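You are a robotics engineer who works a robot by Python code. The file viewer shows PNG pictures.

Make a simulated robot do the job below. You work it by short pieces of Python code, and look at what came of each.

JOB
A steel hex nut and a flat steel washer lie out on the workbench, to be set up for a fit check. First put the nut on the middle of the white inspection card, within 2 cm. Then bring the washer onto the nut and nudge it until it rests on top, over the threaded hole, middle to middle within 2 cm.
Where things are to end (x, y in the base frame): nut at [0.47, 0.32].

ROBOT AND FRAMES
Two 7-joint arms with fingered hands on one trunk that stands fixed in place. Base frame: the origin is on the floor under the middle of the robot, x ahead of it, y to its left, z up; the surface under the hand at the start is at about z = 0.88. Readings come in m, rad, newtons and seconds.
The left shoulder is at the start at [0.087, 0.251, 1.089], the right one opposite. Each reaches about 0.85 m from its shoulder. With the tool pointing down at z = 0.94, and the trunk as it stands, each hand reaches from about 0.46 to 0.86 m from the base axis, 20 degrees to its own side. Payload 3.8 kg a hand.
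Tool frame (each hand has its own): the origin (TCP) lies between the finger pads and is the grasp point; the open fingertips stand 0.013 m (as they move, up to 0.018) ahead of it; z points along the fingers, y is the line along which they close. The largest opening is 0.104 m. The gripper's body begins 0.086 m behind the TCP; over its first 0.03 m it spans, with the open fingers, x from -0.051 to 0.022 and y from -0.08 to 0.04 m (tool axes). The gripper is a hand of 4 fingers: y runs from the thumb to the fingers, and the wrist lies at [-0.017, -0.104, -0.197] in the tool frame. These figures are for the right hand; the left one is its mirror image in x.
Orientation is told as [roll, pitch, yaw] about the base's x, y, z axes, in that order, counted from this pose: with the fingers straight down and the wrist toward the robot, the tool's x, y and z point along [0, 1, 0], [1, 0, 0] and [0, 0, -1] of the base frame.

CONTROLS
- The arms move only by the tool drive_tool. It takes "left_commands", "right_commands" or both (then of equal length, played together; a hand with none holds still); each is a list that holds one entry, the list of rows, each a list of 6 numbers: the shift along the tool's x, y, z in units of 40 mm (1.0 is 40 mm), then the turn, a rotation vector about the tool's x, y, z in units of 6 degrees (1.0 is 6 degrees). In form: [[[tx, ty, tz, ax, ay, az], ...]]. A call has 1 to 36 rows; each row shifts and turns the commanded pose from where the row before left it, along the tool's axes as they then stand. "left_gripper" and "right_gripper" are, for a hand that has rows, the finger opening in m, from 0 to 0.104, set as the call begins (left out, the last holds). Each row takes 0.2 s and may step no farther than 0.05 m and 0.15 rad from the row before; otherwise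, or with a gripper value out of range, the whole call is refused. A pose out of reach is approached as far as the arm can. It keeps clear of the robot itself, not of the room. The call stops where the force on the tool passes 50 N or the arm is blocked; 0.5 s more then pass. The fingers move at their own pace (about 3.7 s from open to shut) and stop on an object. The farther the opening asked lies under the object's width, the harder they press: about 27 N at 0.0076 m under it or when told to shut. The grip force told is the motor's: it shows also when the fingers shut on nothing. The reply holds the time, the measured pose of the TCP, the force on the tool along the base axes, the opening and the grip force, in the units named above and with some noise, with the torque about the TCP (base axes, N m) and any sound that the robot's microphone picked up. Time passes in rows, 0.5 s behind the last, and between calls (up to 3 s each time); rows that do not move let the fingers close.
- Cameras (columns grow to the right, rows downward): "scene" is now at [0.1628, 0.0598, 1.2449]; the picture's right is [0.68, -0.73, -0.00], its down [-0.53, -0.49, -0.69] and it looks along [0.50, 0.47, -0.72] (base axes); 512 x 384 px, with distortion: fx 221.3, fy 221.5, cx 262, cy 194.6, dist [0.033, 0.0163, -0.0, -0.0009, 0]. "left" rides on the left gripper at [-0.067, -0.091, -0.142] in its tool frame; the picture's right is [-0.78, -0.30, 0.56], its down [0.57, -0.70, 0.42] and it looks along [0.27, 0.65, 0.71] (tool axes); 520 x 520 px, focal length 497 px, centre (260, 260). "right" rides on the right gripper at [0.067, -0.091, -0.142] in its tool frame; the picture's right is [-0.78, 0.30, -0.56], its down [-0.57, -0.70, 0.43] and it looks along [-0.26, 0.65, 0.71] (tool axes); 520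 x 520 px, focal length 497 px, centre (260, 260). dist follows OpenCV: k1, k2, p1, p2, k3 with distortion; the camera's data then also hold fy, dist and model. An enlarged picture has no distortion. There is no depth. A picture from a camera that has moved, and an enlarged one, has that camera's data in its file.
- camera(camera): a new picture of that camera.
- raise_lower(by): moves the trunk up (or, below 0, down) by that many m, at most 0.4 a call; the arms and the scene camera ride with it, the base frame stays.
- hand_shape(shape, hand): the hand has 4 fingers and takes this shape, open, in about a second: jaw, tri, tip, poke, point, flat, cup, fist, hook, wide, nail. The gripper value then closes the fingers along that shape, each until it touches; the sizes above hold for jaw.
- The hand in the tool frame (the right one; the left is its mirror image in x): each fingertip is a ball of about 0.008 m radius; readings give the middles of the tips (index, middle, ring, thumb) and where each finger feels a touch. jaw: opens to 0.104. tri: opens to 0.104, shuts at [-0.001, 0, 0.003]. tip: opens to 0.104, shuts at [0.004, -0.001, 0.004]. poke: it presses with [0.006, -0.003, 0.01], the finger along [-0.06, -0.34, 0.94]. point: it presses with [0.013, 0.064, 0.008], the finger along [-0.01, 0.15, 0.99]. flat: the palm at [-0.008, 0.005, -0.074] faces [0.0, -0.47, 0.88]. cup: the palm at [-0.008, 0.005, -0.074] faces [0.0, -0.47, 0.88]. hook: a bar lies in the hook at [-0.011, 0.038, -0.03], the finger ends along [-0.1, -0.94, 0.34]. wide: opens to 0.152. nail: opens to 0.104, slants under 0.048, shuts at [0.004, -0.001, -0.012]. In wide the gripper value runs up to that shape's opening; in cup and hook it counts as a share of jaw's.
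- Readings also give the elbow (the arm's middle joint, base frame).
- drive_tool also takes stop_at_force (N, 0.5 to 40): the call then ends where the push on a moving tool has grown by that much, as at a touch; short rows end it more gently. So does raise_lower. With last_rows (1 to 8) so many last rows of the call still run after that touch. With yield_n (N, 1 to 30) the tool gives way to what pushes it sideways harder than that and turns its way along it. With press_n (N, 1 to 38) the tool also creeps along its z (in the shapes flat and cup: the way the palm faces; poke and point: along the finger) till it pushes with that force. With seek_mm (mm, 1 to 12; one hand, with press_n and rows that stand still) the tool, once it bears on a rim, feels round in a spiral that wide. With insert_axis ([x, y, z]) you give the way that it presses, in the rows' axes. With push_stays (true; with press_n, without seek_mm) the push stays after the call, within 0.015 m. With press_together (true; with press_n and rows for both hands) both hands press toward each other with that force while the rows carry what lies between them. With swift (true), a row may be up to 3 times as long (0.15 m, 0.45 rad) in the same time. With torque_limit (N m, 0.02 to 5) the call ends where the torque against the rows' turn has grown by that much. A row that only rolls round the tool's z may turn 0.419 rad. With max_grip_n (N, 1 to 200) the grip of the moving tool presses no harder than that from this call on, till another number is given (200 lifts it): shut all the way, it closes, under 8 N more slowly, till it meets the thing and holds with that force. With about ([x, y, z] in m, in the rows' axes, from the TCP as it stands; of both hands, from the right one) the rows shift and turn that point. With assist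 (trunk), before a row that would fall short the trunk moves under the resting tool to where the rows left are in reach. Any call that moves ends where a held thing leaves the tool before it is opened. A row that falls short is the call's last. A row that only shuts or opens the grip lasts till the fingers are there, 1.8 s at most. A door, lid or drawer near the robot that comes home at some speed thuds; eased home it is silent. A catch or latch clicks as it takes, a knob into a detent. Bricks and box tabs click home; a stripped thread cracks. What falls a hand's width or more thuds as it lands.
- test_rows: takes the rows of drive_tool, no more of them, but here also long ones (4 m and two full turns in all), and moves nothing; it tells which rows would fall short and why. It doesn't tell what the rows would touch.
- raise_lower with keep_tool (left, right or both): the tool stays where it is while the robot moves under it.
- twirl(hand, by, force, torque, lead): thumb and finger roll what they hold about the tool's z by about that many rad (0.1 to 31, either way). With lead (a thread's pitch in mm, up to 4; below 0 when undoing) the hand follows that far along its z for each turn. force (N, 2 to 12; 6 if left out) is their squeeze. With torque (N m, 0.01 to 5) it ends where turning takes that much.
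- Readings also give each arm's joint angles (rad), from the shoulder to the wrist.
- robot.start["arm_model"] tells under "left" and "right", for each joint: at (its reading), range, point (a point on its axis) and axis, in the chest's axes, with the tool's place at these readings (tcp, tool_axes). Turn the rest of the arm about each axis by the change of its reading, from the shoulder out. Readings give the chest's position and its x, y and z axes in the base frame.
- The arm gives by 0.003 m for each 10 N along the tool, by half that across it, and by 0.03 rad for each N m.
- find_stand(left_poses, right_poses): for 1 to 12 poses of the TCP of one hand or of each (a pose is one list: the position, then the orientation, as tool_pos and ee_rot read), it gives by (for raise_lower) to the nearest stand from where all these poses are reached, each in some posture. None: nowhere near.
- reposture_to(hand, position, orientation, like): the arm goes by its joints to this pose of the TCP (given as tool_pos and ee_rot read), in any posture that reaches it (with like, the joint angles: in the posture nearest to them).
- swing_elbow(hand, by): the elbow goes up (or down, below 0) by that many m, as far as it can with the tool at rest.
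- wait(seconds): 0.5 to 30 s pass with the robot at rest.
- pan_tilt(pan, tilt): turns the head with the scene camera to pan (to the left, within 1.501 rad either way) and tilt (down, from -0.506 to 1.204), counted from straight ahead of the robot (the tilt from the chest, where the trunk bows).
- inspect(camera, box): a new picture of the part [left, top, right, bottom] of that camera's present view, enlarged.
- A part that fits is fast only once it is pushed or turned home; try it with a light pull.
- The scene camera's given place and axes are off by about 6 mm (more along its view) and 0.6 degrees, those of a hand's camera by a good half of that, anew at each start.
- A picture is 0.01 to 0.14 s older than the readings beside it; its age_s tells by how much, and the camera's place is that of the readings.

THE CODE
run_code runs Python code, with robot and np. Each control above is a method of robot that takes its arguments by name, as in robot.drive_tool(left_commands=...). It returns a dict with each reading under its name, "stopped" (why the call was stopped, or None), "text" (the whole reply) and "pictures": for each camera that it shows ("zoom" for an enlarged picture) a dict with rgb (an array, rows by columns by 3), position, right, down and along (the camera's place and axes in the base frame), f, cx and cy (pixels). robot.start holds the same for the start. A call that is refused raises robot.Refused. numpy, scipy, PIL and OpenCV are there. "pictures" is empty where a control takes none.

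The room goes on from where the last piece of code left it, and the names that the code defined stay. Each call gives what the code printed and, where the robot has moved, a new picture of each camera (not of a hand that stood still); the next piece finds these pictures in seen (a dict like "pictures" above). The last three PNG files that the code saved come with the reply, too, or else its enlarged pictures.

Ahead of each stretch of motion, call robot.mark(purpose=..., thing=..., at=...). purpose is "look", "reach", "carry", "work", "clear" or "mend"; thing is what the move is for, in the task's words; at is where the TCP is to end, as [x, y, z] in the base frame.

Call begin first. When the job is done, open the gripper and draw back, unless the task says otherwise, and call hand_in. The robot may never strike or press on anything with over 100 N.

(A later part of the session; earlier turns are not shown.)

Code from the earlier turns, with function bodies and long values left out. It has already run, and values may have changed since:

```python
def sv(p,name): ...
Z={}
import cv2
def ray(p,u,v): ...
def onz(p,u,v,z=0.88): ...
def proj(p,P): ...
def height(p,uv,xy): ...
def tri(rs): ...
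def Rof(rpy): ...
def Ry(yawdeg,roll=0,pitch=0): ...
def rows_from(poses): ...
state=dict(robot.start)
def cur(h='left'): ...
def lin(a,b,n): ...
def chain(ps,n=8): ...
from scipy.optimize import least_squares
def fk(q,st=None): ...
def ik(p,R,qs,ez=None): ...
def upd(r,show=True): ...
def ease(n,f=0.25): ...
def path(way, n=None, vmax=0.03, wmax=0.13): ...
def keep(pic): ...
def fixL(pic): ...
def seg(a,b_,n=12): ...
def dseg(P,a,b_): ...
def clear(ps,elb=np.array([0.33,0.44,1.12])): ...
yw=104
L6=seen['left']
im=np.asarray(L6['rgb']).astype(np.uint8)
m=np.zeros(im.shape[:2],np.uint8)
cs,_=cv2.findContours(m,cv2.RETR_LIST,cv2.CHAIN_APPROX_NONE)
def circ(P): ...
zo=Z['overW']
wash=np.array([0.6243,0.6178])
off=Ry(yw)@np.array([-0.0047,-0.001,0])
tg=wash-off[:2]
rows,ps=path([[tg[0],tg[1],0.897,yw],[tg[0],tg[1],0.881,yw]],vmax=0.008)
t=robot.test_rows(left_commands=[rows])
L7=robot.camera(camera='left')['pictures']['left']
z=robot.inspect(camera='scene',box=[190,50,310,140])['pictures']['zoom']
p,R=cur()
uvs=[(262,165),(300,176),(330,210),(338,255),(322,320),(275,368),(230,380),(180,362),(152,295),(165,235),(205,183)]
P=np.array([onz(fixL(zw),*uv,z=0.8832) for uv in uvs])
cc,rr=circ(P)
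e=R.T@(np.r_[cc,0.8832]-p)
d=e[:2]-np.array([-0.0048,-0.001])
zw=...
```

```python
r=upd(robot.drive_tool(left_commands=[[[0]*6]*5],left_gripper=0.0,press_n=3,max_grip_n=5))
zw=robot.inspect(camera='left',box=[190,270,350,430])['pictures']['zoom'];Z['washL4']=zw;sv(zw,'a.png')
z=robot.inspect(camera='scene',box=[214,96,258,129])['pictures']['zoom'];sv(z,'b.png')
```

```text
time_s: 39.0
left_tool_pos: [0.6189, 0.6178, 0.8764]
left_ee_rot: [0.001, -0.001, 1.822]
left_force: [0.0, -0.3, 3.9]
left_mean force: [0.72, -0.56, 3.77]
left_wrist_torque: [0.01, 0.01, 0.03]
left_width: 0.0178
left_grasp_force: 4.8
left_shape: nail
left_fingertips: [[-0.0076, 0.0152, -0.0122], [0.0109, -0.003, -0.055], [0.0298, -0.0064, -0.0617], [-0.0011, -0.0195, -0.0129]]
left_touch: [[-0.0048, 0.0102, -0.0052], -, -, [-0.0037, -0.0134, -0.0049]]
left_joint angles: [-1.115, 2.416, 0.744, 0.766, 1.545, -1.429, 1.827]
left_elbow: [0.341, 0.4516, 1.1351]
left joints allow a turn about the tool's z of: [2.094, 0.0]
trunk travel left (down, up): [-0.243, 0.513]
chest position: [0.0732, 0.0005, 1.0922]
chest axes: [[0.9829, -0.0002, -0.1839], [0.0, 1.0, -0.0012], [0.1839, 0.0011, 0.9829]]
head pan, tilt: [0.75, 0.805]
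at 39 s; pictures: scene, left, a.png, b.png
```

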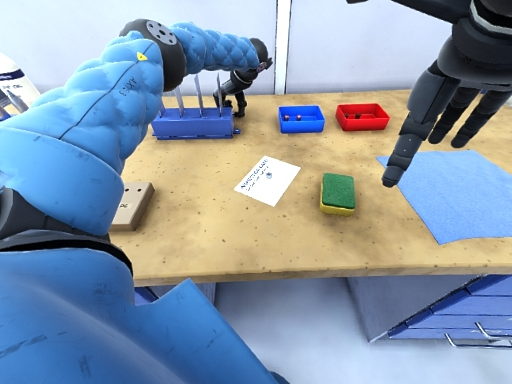

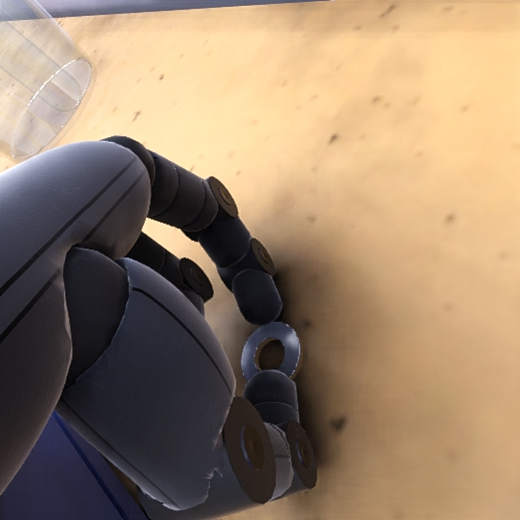

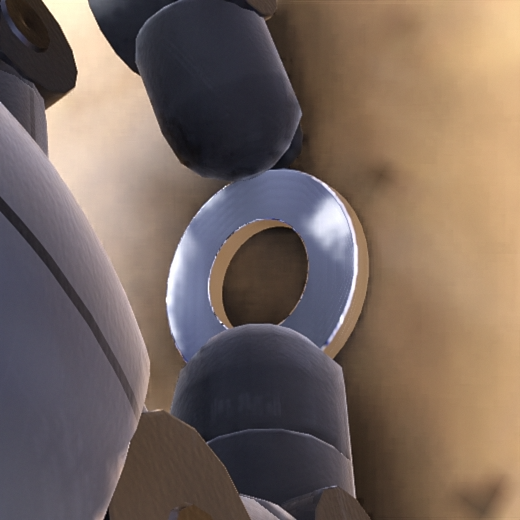

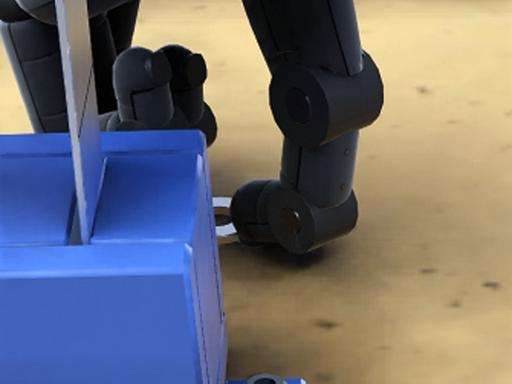

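```python
nutp=np.array([0.4707,0.3175])
robot.mark(purpose='carry',thing='flat steel washer',at=[0.474,0.321,0.885])
r=upd(robot.drive_tool(left_commands=[[[0,0,-0.1,0,0,0]]+[[0,0,-0.2,0,0,0]]*2]))
zw=robot.inspect(camera='left',box=[190,270,350,430])['pictures']['zoom'];Z['washL5']=zw;sv(zw,'a.png')
z=robot.inspect(camera='scene',box=[214,92,258,125])['pictures']['zoom'];sv(z,'b.png')
```

```text
time_s: 40.1
left_tool_pos: [0.6193, 0.6195, 0.8946]
left_ee_rot: [0.003, -0.001, 1.822]
left_force: [-0.6, -0.3, -0.5]
left_wrist_torque: [0.06, 0.03, -0.04]
left_width: 0.0174
left_grasp_force: 4.8
left_shape: nail
left_fingertips: [[-0.0076, 0.0152, -0.0122], [0.0108, -0.0022, -0.0561], [0.0301, -0.0051, -0.0629], [0.0, -0.0184, -0.0128]]
left_touch: [[-0.0042, 0.0099, -0.0057], -, -, [-0.0009, -0.0143, -0.0049]]
left_joint angles: [-1.077, 2.416, 0.742, 0.77, 1.543, -1.459, 1.808]
left_elbow: [0.3363, 0.4509, 1.1504]
left joints allow a turn about the tool's z of: [2.094, -0.175]
trunk travel left (down, up): [-0.242, 0.514]
chest position: [0.0734, 0.001, 1.0922]
chest axes: [[0.9829, -0.0003, -0.1841], [0.0, 1.0, -0.0017], [0.1842, 0.0016, 0.9829]]
head pan, tilt: [0.75, 0.805]
at 40 s; pictures: scene, left, a.png, b.png
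```

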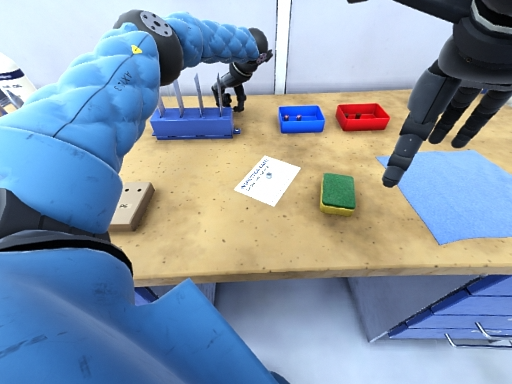

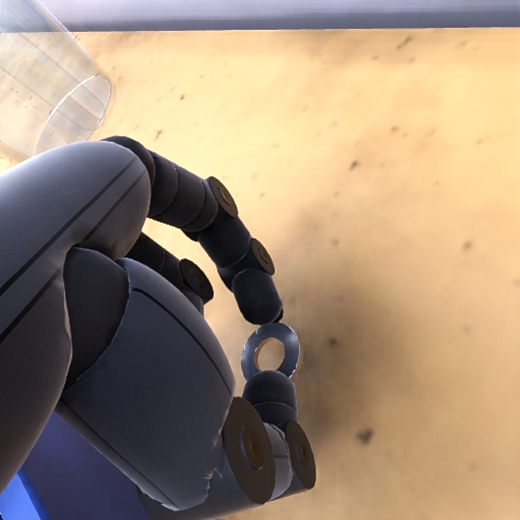

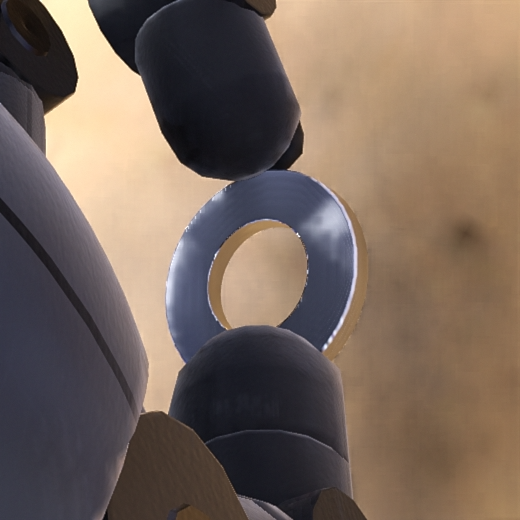

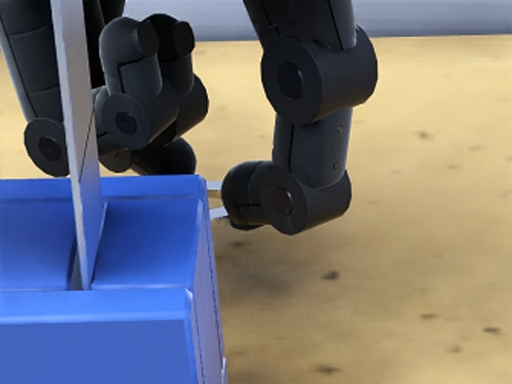

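```python
ya=-20
wt=np.array([-0.0042,-0.002,-0.0068])
off=Ry(ya)@wt;tg2=nutp-off[:2]
rows,ps=path([[0.630,0.612,0.93,104],[0.64,0.54,0.955,101],[0.61,0.435,0.955,78],[0.505,0.335,0.935,ya+22],[tg2[0],tg2[1],0.898,ya]],vmax=0.022,wmax=0.135)
t=robot.test_rows(left_commands=[rows[:36]]);print(len(rows),t['text'],clear(ps),tg2)
if 'every row' in t['text'] and len(rows)<=36:
    robot.mark(purpose='carry',thing='flat steel washer',at=[float(tg2[0]),float(tg2[1]),0.885])
    r=upd(robot.drive_tool(left_commands=[rows]))
    zw=robot.inspect(camera='left',box=[200,275,360,435])['pictures']['zoom'];Z['washL6']=zw;sv(zw,'a.png')
    z=robot.inspect(camera='scene',box=[245,154,293,190])['pictures']['zoom'];Z['washS6']=z;sv(z,'b.png')
```

```text
33 every row is in reach
left fingertips at the last pose, as now bent (base frame): [[0.484, 0.308, 0.91], [0.474, 0.332, 0.954], [0.478, 0.35, 0.961], [0.455, 0.327, 0.911]] {'strips': {'hand': (0.024, 0), 'wrist': (0.028, 0), 'cam': (0.135, 0), 'fore': (0.045, 0)}, 'rack': {'hand': (0.0, 0), 'wrist': (0.045, 0), 'cam': (0.137, 0), 'fore': (0.123, 0)}, 'bin': {'hand': (0.038, 19), 'wrist': (0.116, 0), 'cam': (0.101, 0), 'fore': (0.145, 0)}} [0.47401587 0.32076267]
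time_s: 47.5
left_tool_pos: [0.4725, 0.3194, 0.8983]
left_ee_rot: [-0.004, -0.002, -0.348]
left_force: [-0.5, 0.7, 0.6]
left_wrist_torque: [-0.01, 0.01, 0.03]
left_width: 0.0175
left_grasp_force: 4.3
left_shape: nail
left_fingertips: [[-0.0079, 0.0137, -0.0121], [0.0108, -0.0022, -0.0561], [0.0301, -0.0051, -0.0629], [-0.0026, -0.0196, -0.0131]]
left_touch: [[-0.0037, 0.0091, -0.0052], -, -, [-0.0031, -0.0139, -0.0046]]
left_joint angles: [-0.473, 1.747, 0.62, 2.285, 1.29, -0.883, 0.616]
left_elbow: [0.152, 0.5646, 1.1318]
left joints allow a turn about the tool's z of: [3.491, -2.269]
trunk travel left (down, up): [-0.242, 0.514]
chest position: [0.0709, 0.0015, 1.091]
chest axes: [[0.9829, -0.0003, -0.184], [0.0, 1.0, -0.0015], [0.184, 0.0015, 0.9829]]
head pan, tilt: [0.75, 0.805]
at 48 s; pictures: scene, left, a.png, b.png
```

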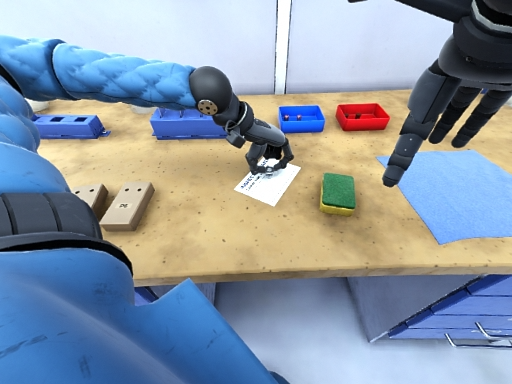

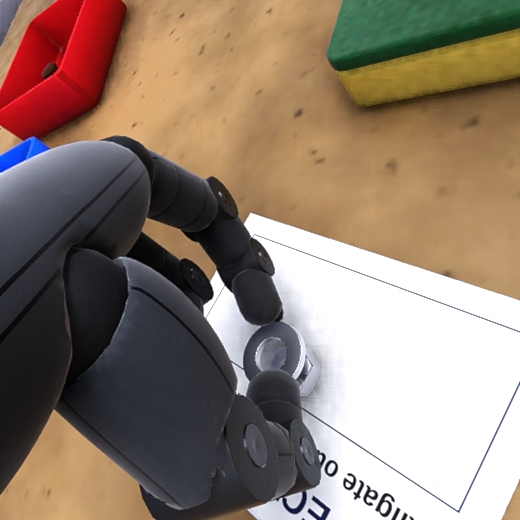

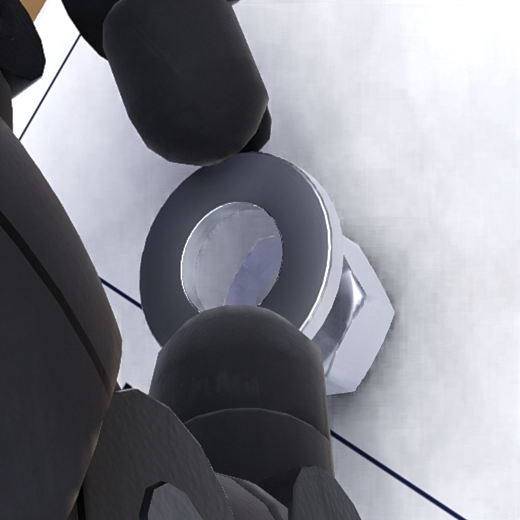

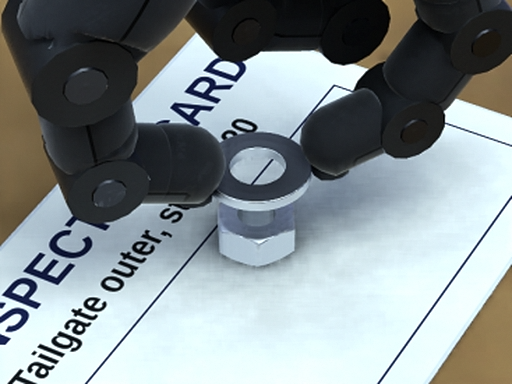

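```python
p,R=cur();zt=p[2]+0.0068
a1=onz(z,257.5,165,zt);a2=onz(z,257,214,0.8892);print('scene',a1,a2,a2-a1)
v=[onz(z,*uv,z=0.881) for uv in [(219,253),(258,267),(295,251)]];print(v,v[0]+v[2]-v[1])
zl=fixL(zw)
b1=onz(zl,232,260,zt);print('hand washer',b1,R.T@(b1-p))
vb=[onz(zl,*uv,z=0.881) for uv in [(358,244),(395,313),(356,391)]];print(vb,vb[0]+vb[2]-vb[1],np.linalg.norm(vb[0]-vb[1]),np.linalg.norm(vb[2]-vb[1]))
mid=(vb[0]+vb[2])/2;u=(vb[2]-vb[0]);u/=np.linalg.norm(u);nn=np.array([-u[1],u[0],0]);nn*=np.sign(nn@(mid-vb[1]))
print('hand nut',(mid+nn*0.0049+vb[1]+nn*0.0098)/2, onz(zl,364,297,0.8885)+nn*0.0098)
```

```text
scene [0.47098563 0.32402064 0.9051    ] [0.47244196 0.32500194 0.8892    ] [ 0.00145633  0.0009813  -0.0159    ]
[array([0.46355615, 0.32848857, 0.881     ]), array([0.46609946, 0.31878993, 0.881     ]), array([0.47593032, 0.31620153, 0.881     ])] [0.47338701 0.32590017 0.881     ]
hand washer [0.46715338 0.31544152 0.9051    ] [-0.00557167 -0.0036626  -0.00678511]
[array([0.47231734, 0.30789511, 0.881     ]), array([0.46265995, 0.31061986, 0.881     ]), array([0.4601533, 0.3199996, 0.881    ])] [0.46981069 0.31727484 0.881     ] 0.01003441377337429 0.009708896695503141
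hand nut [0.46963211 0.31749358 0.881     ] [0.46933094 0.31769669 0.8885    ]
at 48 s; pictures: none, as the robot has not moved
```

```python
p,R=cur();tx,ty=p[0]+0.002,p[1]+0.0017
zs=[0.8973,0.8953,0.8930,0.8908,0.8890,0.8877,0.8867,0.8860,0.8854,0.8849,0.8844,0.8840]
fr=[0.15,0.45,0.8,1]+[1]*8
ps=[(p,R)]+[(np.array([p[0]+0.002*f_,p[1]+0.0017*f_,z_]),R) for f_,z_ in zip(fr,zs)]
r=upd(robot.drive_tool(left_commands=[rows_from(ps)],stop_at_force=1.8))
zw=robot.inspect(camera='left',box=[200,275,360,435])['pictures']['zoom'];Z['washL7']=zw;sv(zw,'a.png')
z=robot.inspect(camera='scene',box=[249,158,289,188])['pictures']['zoom'];Z['washS7']=z;sv(z,'b.png')
```

```text
time_s: 50.7
left_tool_pos: [0.4769, 0.3232, 0.8853]
left_ee_rot: [0.001, -0.003, -0.347]
left_force: [0.4, 0.5, -0.2]
left_wrist_torque: [0.02, 0.02, 0.02]
left_width: 0.0175
left_grasp_force: 5.2
left_shape: nail
left_fingertips: [[-0.0079, 0.0137, -0.0121], [0.0108, -0.0022, -0.0561], [0.0301, -0.0051, -0.0629], [0.0001, -0.0189, -0.0133]]
left_touch: [[-0.0031, 0.0096, -0.005], -, -, [-0.003, -0.0137, -0.0049]]
left_joint angles: [-0.504, 1.759, 0.597, 2.272, 1.243, -0.841, 0.634]
left_elbow: [0.1545, 0.5622, 1.132]
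left joints allow a turn about the tool's z of: [3.491, -2.269]
trunk travel left (down, up): [-0.242, 0.514]
chest position: [0.0708, 0.0014, 1.091]
chest axes: [[0.9829, -0.0003, -0.184], [0.0, 1.0, -0.0015], [0.184, 0.0015, 0.9829]]
head pan, tilt: [0.75, 0.805]
stopped in row 12 (left hand): the force on the tool changed by as much as was asked; the commanded pose now lies on the row's line, as far along as the tool got
at 51 s; pictures: scene, left, a.png, b.png
```

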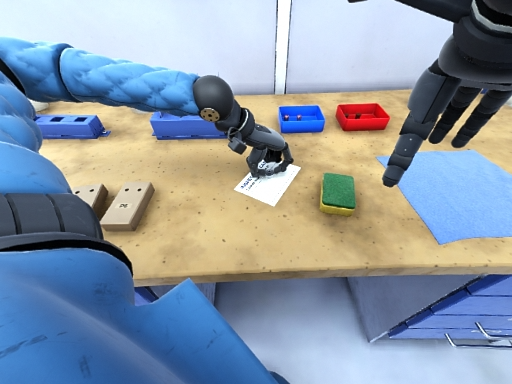

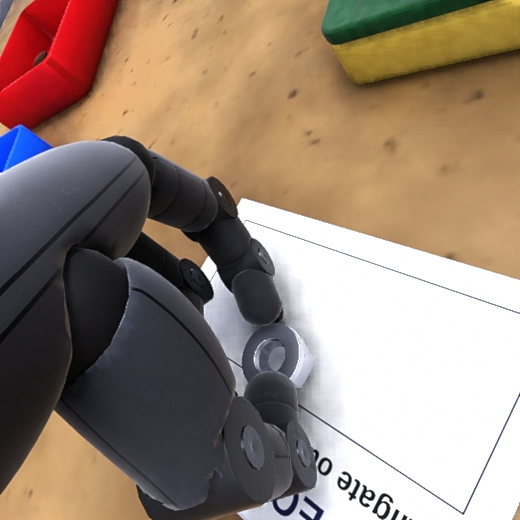

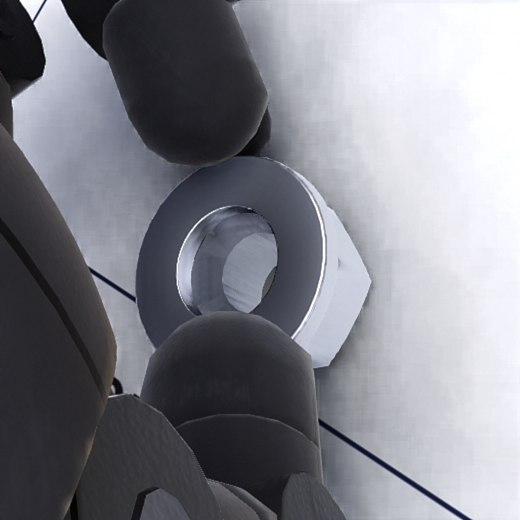

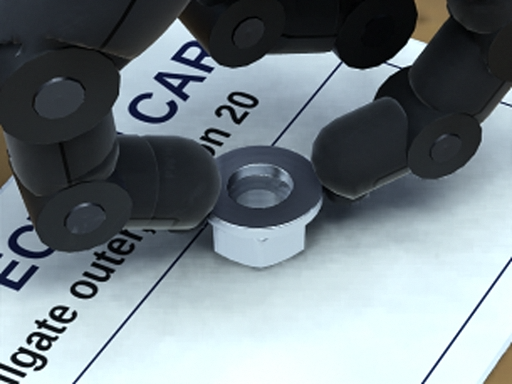

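```python
p,R=cur()
def fit(pic,uvs,zz,r0=None):
    P=np.array([onz(pic,*uv,z=zz) for uv in uvs]);cc,rr=circ(P)
    if r0: cc=least_squares(lambda c_:np.linalg.norm(P[:,:2]-c_,axis=1)-r0,cc).x
    return cc,rr
print('scene washer',fit(z,[(227,187),(236,170),(261,162),(285,169),(294,185),(285,201),(260,209),(236,202)],0.8918))
v=[onz(z,*uv,z=0.881) for uv in [(214,251),(261,268),(305,248)]];print('nut',v[0]+v[2]-v[1],fit(z,[(238,200),(247,192),(259,190),(272,193),(281,201)],0.8892,0.00425))
zl=fixL(zw)
print('hand washer',fit(zl,[(177,275),(188,232),(215,208),(245,206),(272,228),(278,262),(264,300),(184,302)],0.8918))
vb=[onz(zl,*uv,z=0.881) for uv in [(334,213),(371,284),(329,366)]];print('nut',vb[0]+vb[2]-vb[1],fit(zl,[(234,311),(222,285),(228,254),(247,236),(265,233)],0.8892,0.00425))
```

```text
scene washer (array([0.47499998, 0.32654312]), np.float64(0.006582209285020253))
nut [0.47416571 0.32609024 0.881     ] (array([0.4729479 , 0.32494778]), np.float64(0.004262431542952605))
hand washer (array([0.47126279, 0.31955992]), np.float64(0.006420317845279003))
nut [0.4699347  0.31853077 0.881     ] (array([0.46958035, 0.31863472]), np.float64(0.004458963309351805))
at 51 s; pictures: none, as the robot has not moved
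```

```python
p,R=cur();dd=np.array([-0.0015,-0.001,0.0])
robot.mark(purpose='work',thing='flat steel washer',at=[float(x) for x in p+dd])
r=upd(robot.drive_tool(left_commands=[rows_from([(p+dd*f_,R) for f_ in (0,0.3,0.7,1)])]))
zw=robot.inspect(camera='left',box=[200,275,360,435])['pictures']['zoom'];Z['washL8']=zw;sv(zw,'a.png')
z=robot.inspect(camera='scene',box=[249,158,289,188])['pictures']['zoom'];Z['washS8']=z;sv(z,'b.png')
```

```text
time_s: 51.3
left_tool_pos: [0.4735, 0.3206, 0.8842]
left_ee_rot: [0.001, -0.003, -0.347]
left_force: [0.1, 0.3, 0.7]
left_wrist_torque: [0.0, 0.02, 0.02]
left_width: 0.0175
left_grasp_force: 5.2
left_shape: nail
left_fingertips: [[-0.0079, 0.0137, -0.0121], [0.0108, -0.0022, -0.0561], [0.0301, -0.0051, -0.0629], [0.0001, -0.0189, -0.0133]]
left_touch: [[-0.0031, 0.0099, -0.0043], -, -, [-0.0024, -0.0142, -0.0049]]
left_joint angles: [-0.503, 1.754, 0.597, 2.281, 1.239, -0.846, 0.639]
left_elbow: [0.1551, 0.5639, 1.1284]
left joints allow a turn about the tool's z of: [3.491, -2.269]
trunk travel left (down, up): [-0.242, 0.514]
chest position: [0.0709, 0.0015, 1.091]
chest axes: [[0.9829, -0.0003, -0.184], [0.0, 1.0, -0.0015], [0.184, 0.0015, 0.9829]]
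head pan, tilt: [0.75, 0.805]
at 51 s; pictures: scene, a.png, b.png
```

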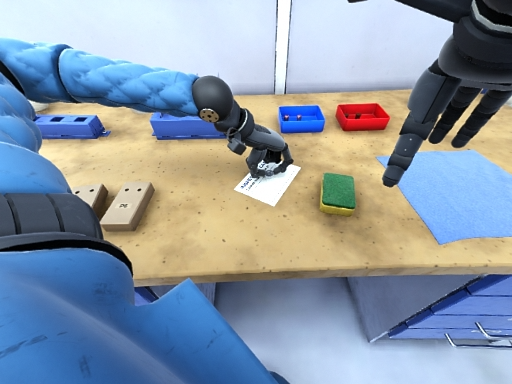

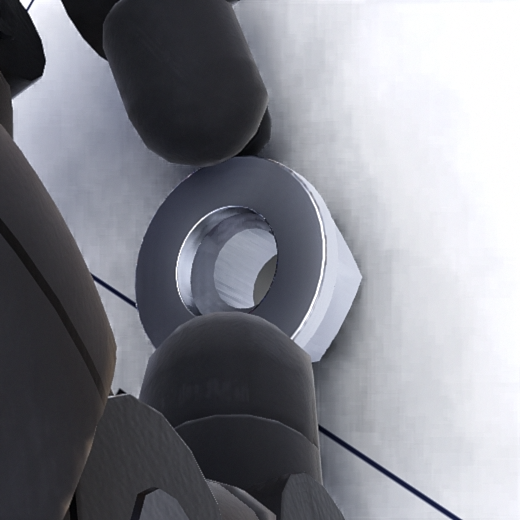

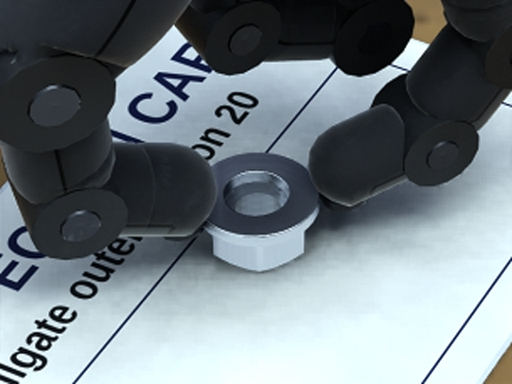

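```python
p,R=cur()
robot.mark(purpose='clear',thing='flat steel washer',at=[0.465,0.335,1.02])
r=upd(robot.drive_tool(left_commands=[[[0]*6]],left_gripper=0.042),show=False)
print(state['left_width'],state['left_grasp_force'],state['left_fingertips'],r.get('left_touch'))
if state['left_width']>0.036:
    p,R=cur()
    rows,ps=path([[p[0],p[1],0.93,ya],[0.465,0.335,1.02,ya]],vmax=0.018)
    r=upd(robot.drive_tool(left_commands=[rows]))
    z=robot.inspect(camera='scene',box=[249,158,289,188])['pictures']['zoom'];Z['end1']=z;sv(z,'a.png')
    Z['end2']=robot.inspect(camera='scene',box=[225,148,311,212])['pictures']['zoom'];sv(Z['end2'],'b.png')
    Lp=robot.camera(camera='left')['pictures']['left'];u,v=proj(fixL(Lp),[0.47,0.318,0.888])
    Z['end3']=robot.inspect(camera='left',box=[int(u-44),int(v-44),int(u+44),int(v+44)])['pictures']['zoom'];sv(Z['end3'],'c.png')
```

```text
0.0414 0.0 [[-0.0106, 0.0284, -0.0125], [0.0113, -0.003, -0.0464], [0.0302, -0.0068, -0.0549], [0.0002, -0.0309, -0.013]] None
time_s: 54.9
left_tool_pos: [0.4668, 0.3359, 1.0213]
left_ee_rot: [0.001, -0.005, -0.347]
left_force: [-0.7, -1.5, -0.3]
left_wrist_torque: [0.02, -0.03, 0.03]
left_width: 0.0414
left_grasp_force: 0.0
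left_shape: nail
left_fingertips: [[-0.0106, 0.0284, -0.0125], [0.0112, -0.004, -0.0455], [0.0299, -0.0069, -0.0541], [0.0002, -0.0309, -0.013]]
left_joint angles: [-0.19, 1.761, 0.74, 2.185, 1.662, -1.157, 0.433]
left_elbow: [0.1356, 0.5628, 1.1538]
left joints allow a turn about the tool's z of: [3.316, -2.618]
trunk travel left (down, up): [-0.242, 0.514]
chest position: [0.0708, 0.0014, 1.091]
chest axes: [[0.9829, -0.0003, -0.184], [0.0, 1.0, -0.0015], [0.184, 0.0015, 0.9829]]
head pan, tilt: [0.75, 0.805]
at 55 s; pictures: scene, left, a.png, b.png, c.png
```

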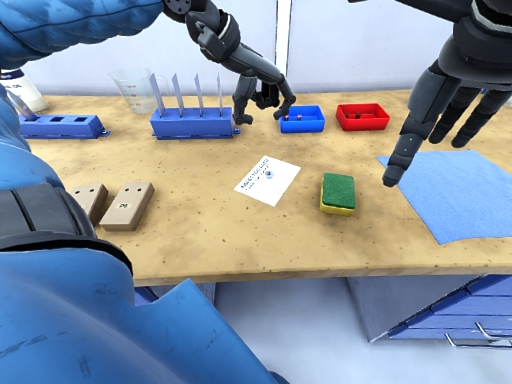

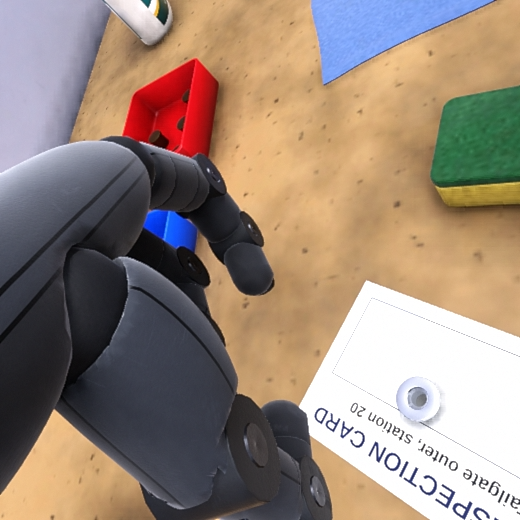

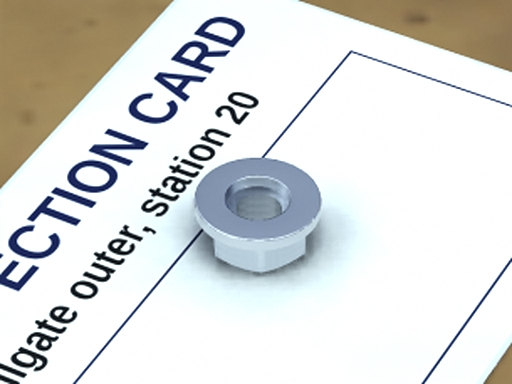

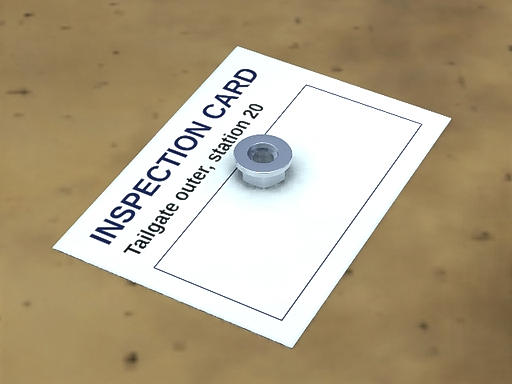

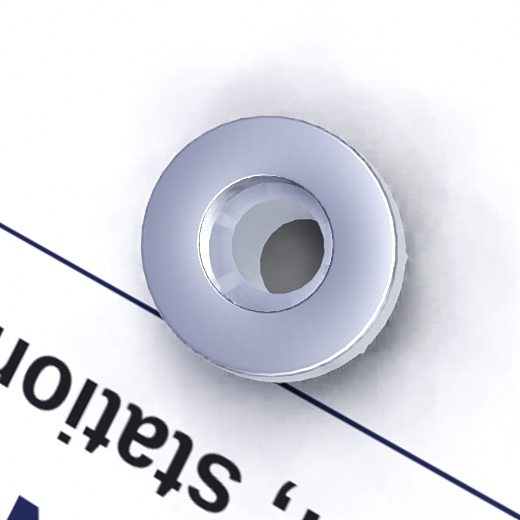

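```python
e2=Z['end2'];e3=fixL(Z['end3'])
C=np.mean([onz(e2,*uv,z=0.881) for uv in [(238,46),(451,118),(292,348),(53,248)]],0)
N=onz(e2,263,153,0.8918);print('card',C,'stack',N,np.linalg.norm((C-N)[:2]))
w=onz(e3,266,243,0.8918);n_=onz(e3,278,246,0.8892);print('washer',w,'nut',n_,np.linalg.norm((w-n_)[:2]),np.linalg.norm(n_[:2]-[0.47,0.32]))
```

```text
card [0.4687883  0.32194353 0.881     ] stack [0.47197995 0.32452367 0.8918    ] 0.004104108348433346
washer [0.46950999 0.31611297 0.8918    ] nut [0.46952295 0.31571788 0.8892    ] 0.0003952958398050888 0.004308607677360252
at 55 s; pictures: none, as the robot has not moved
```

Request:
hand_in()

```text
Handed in.
```

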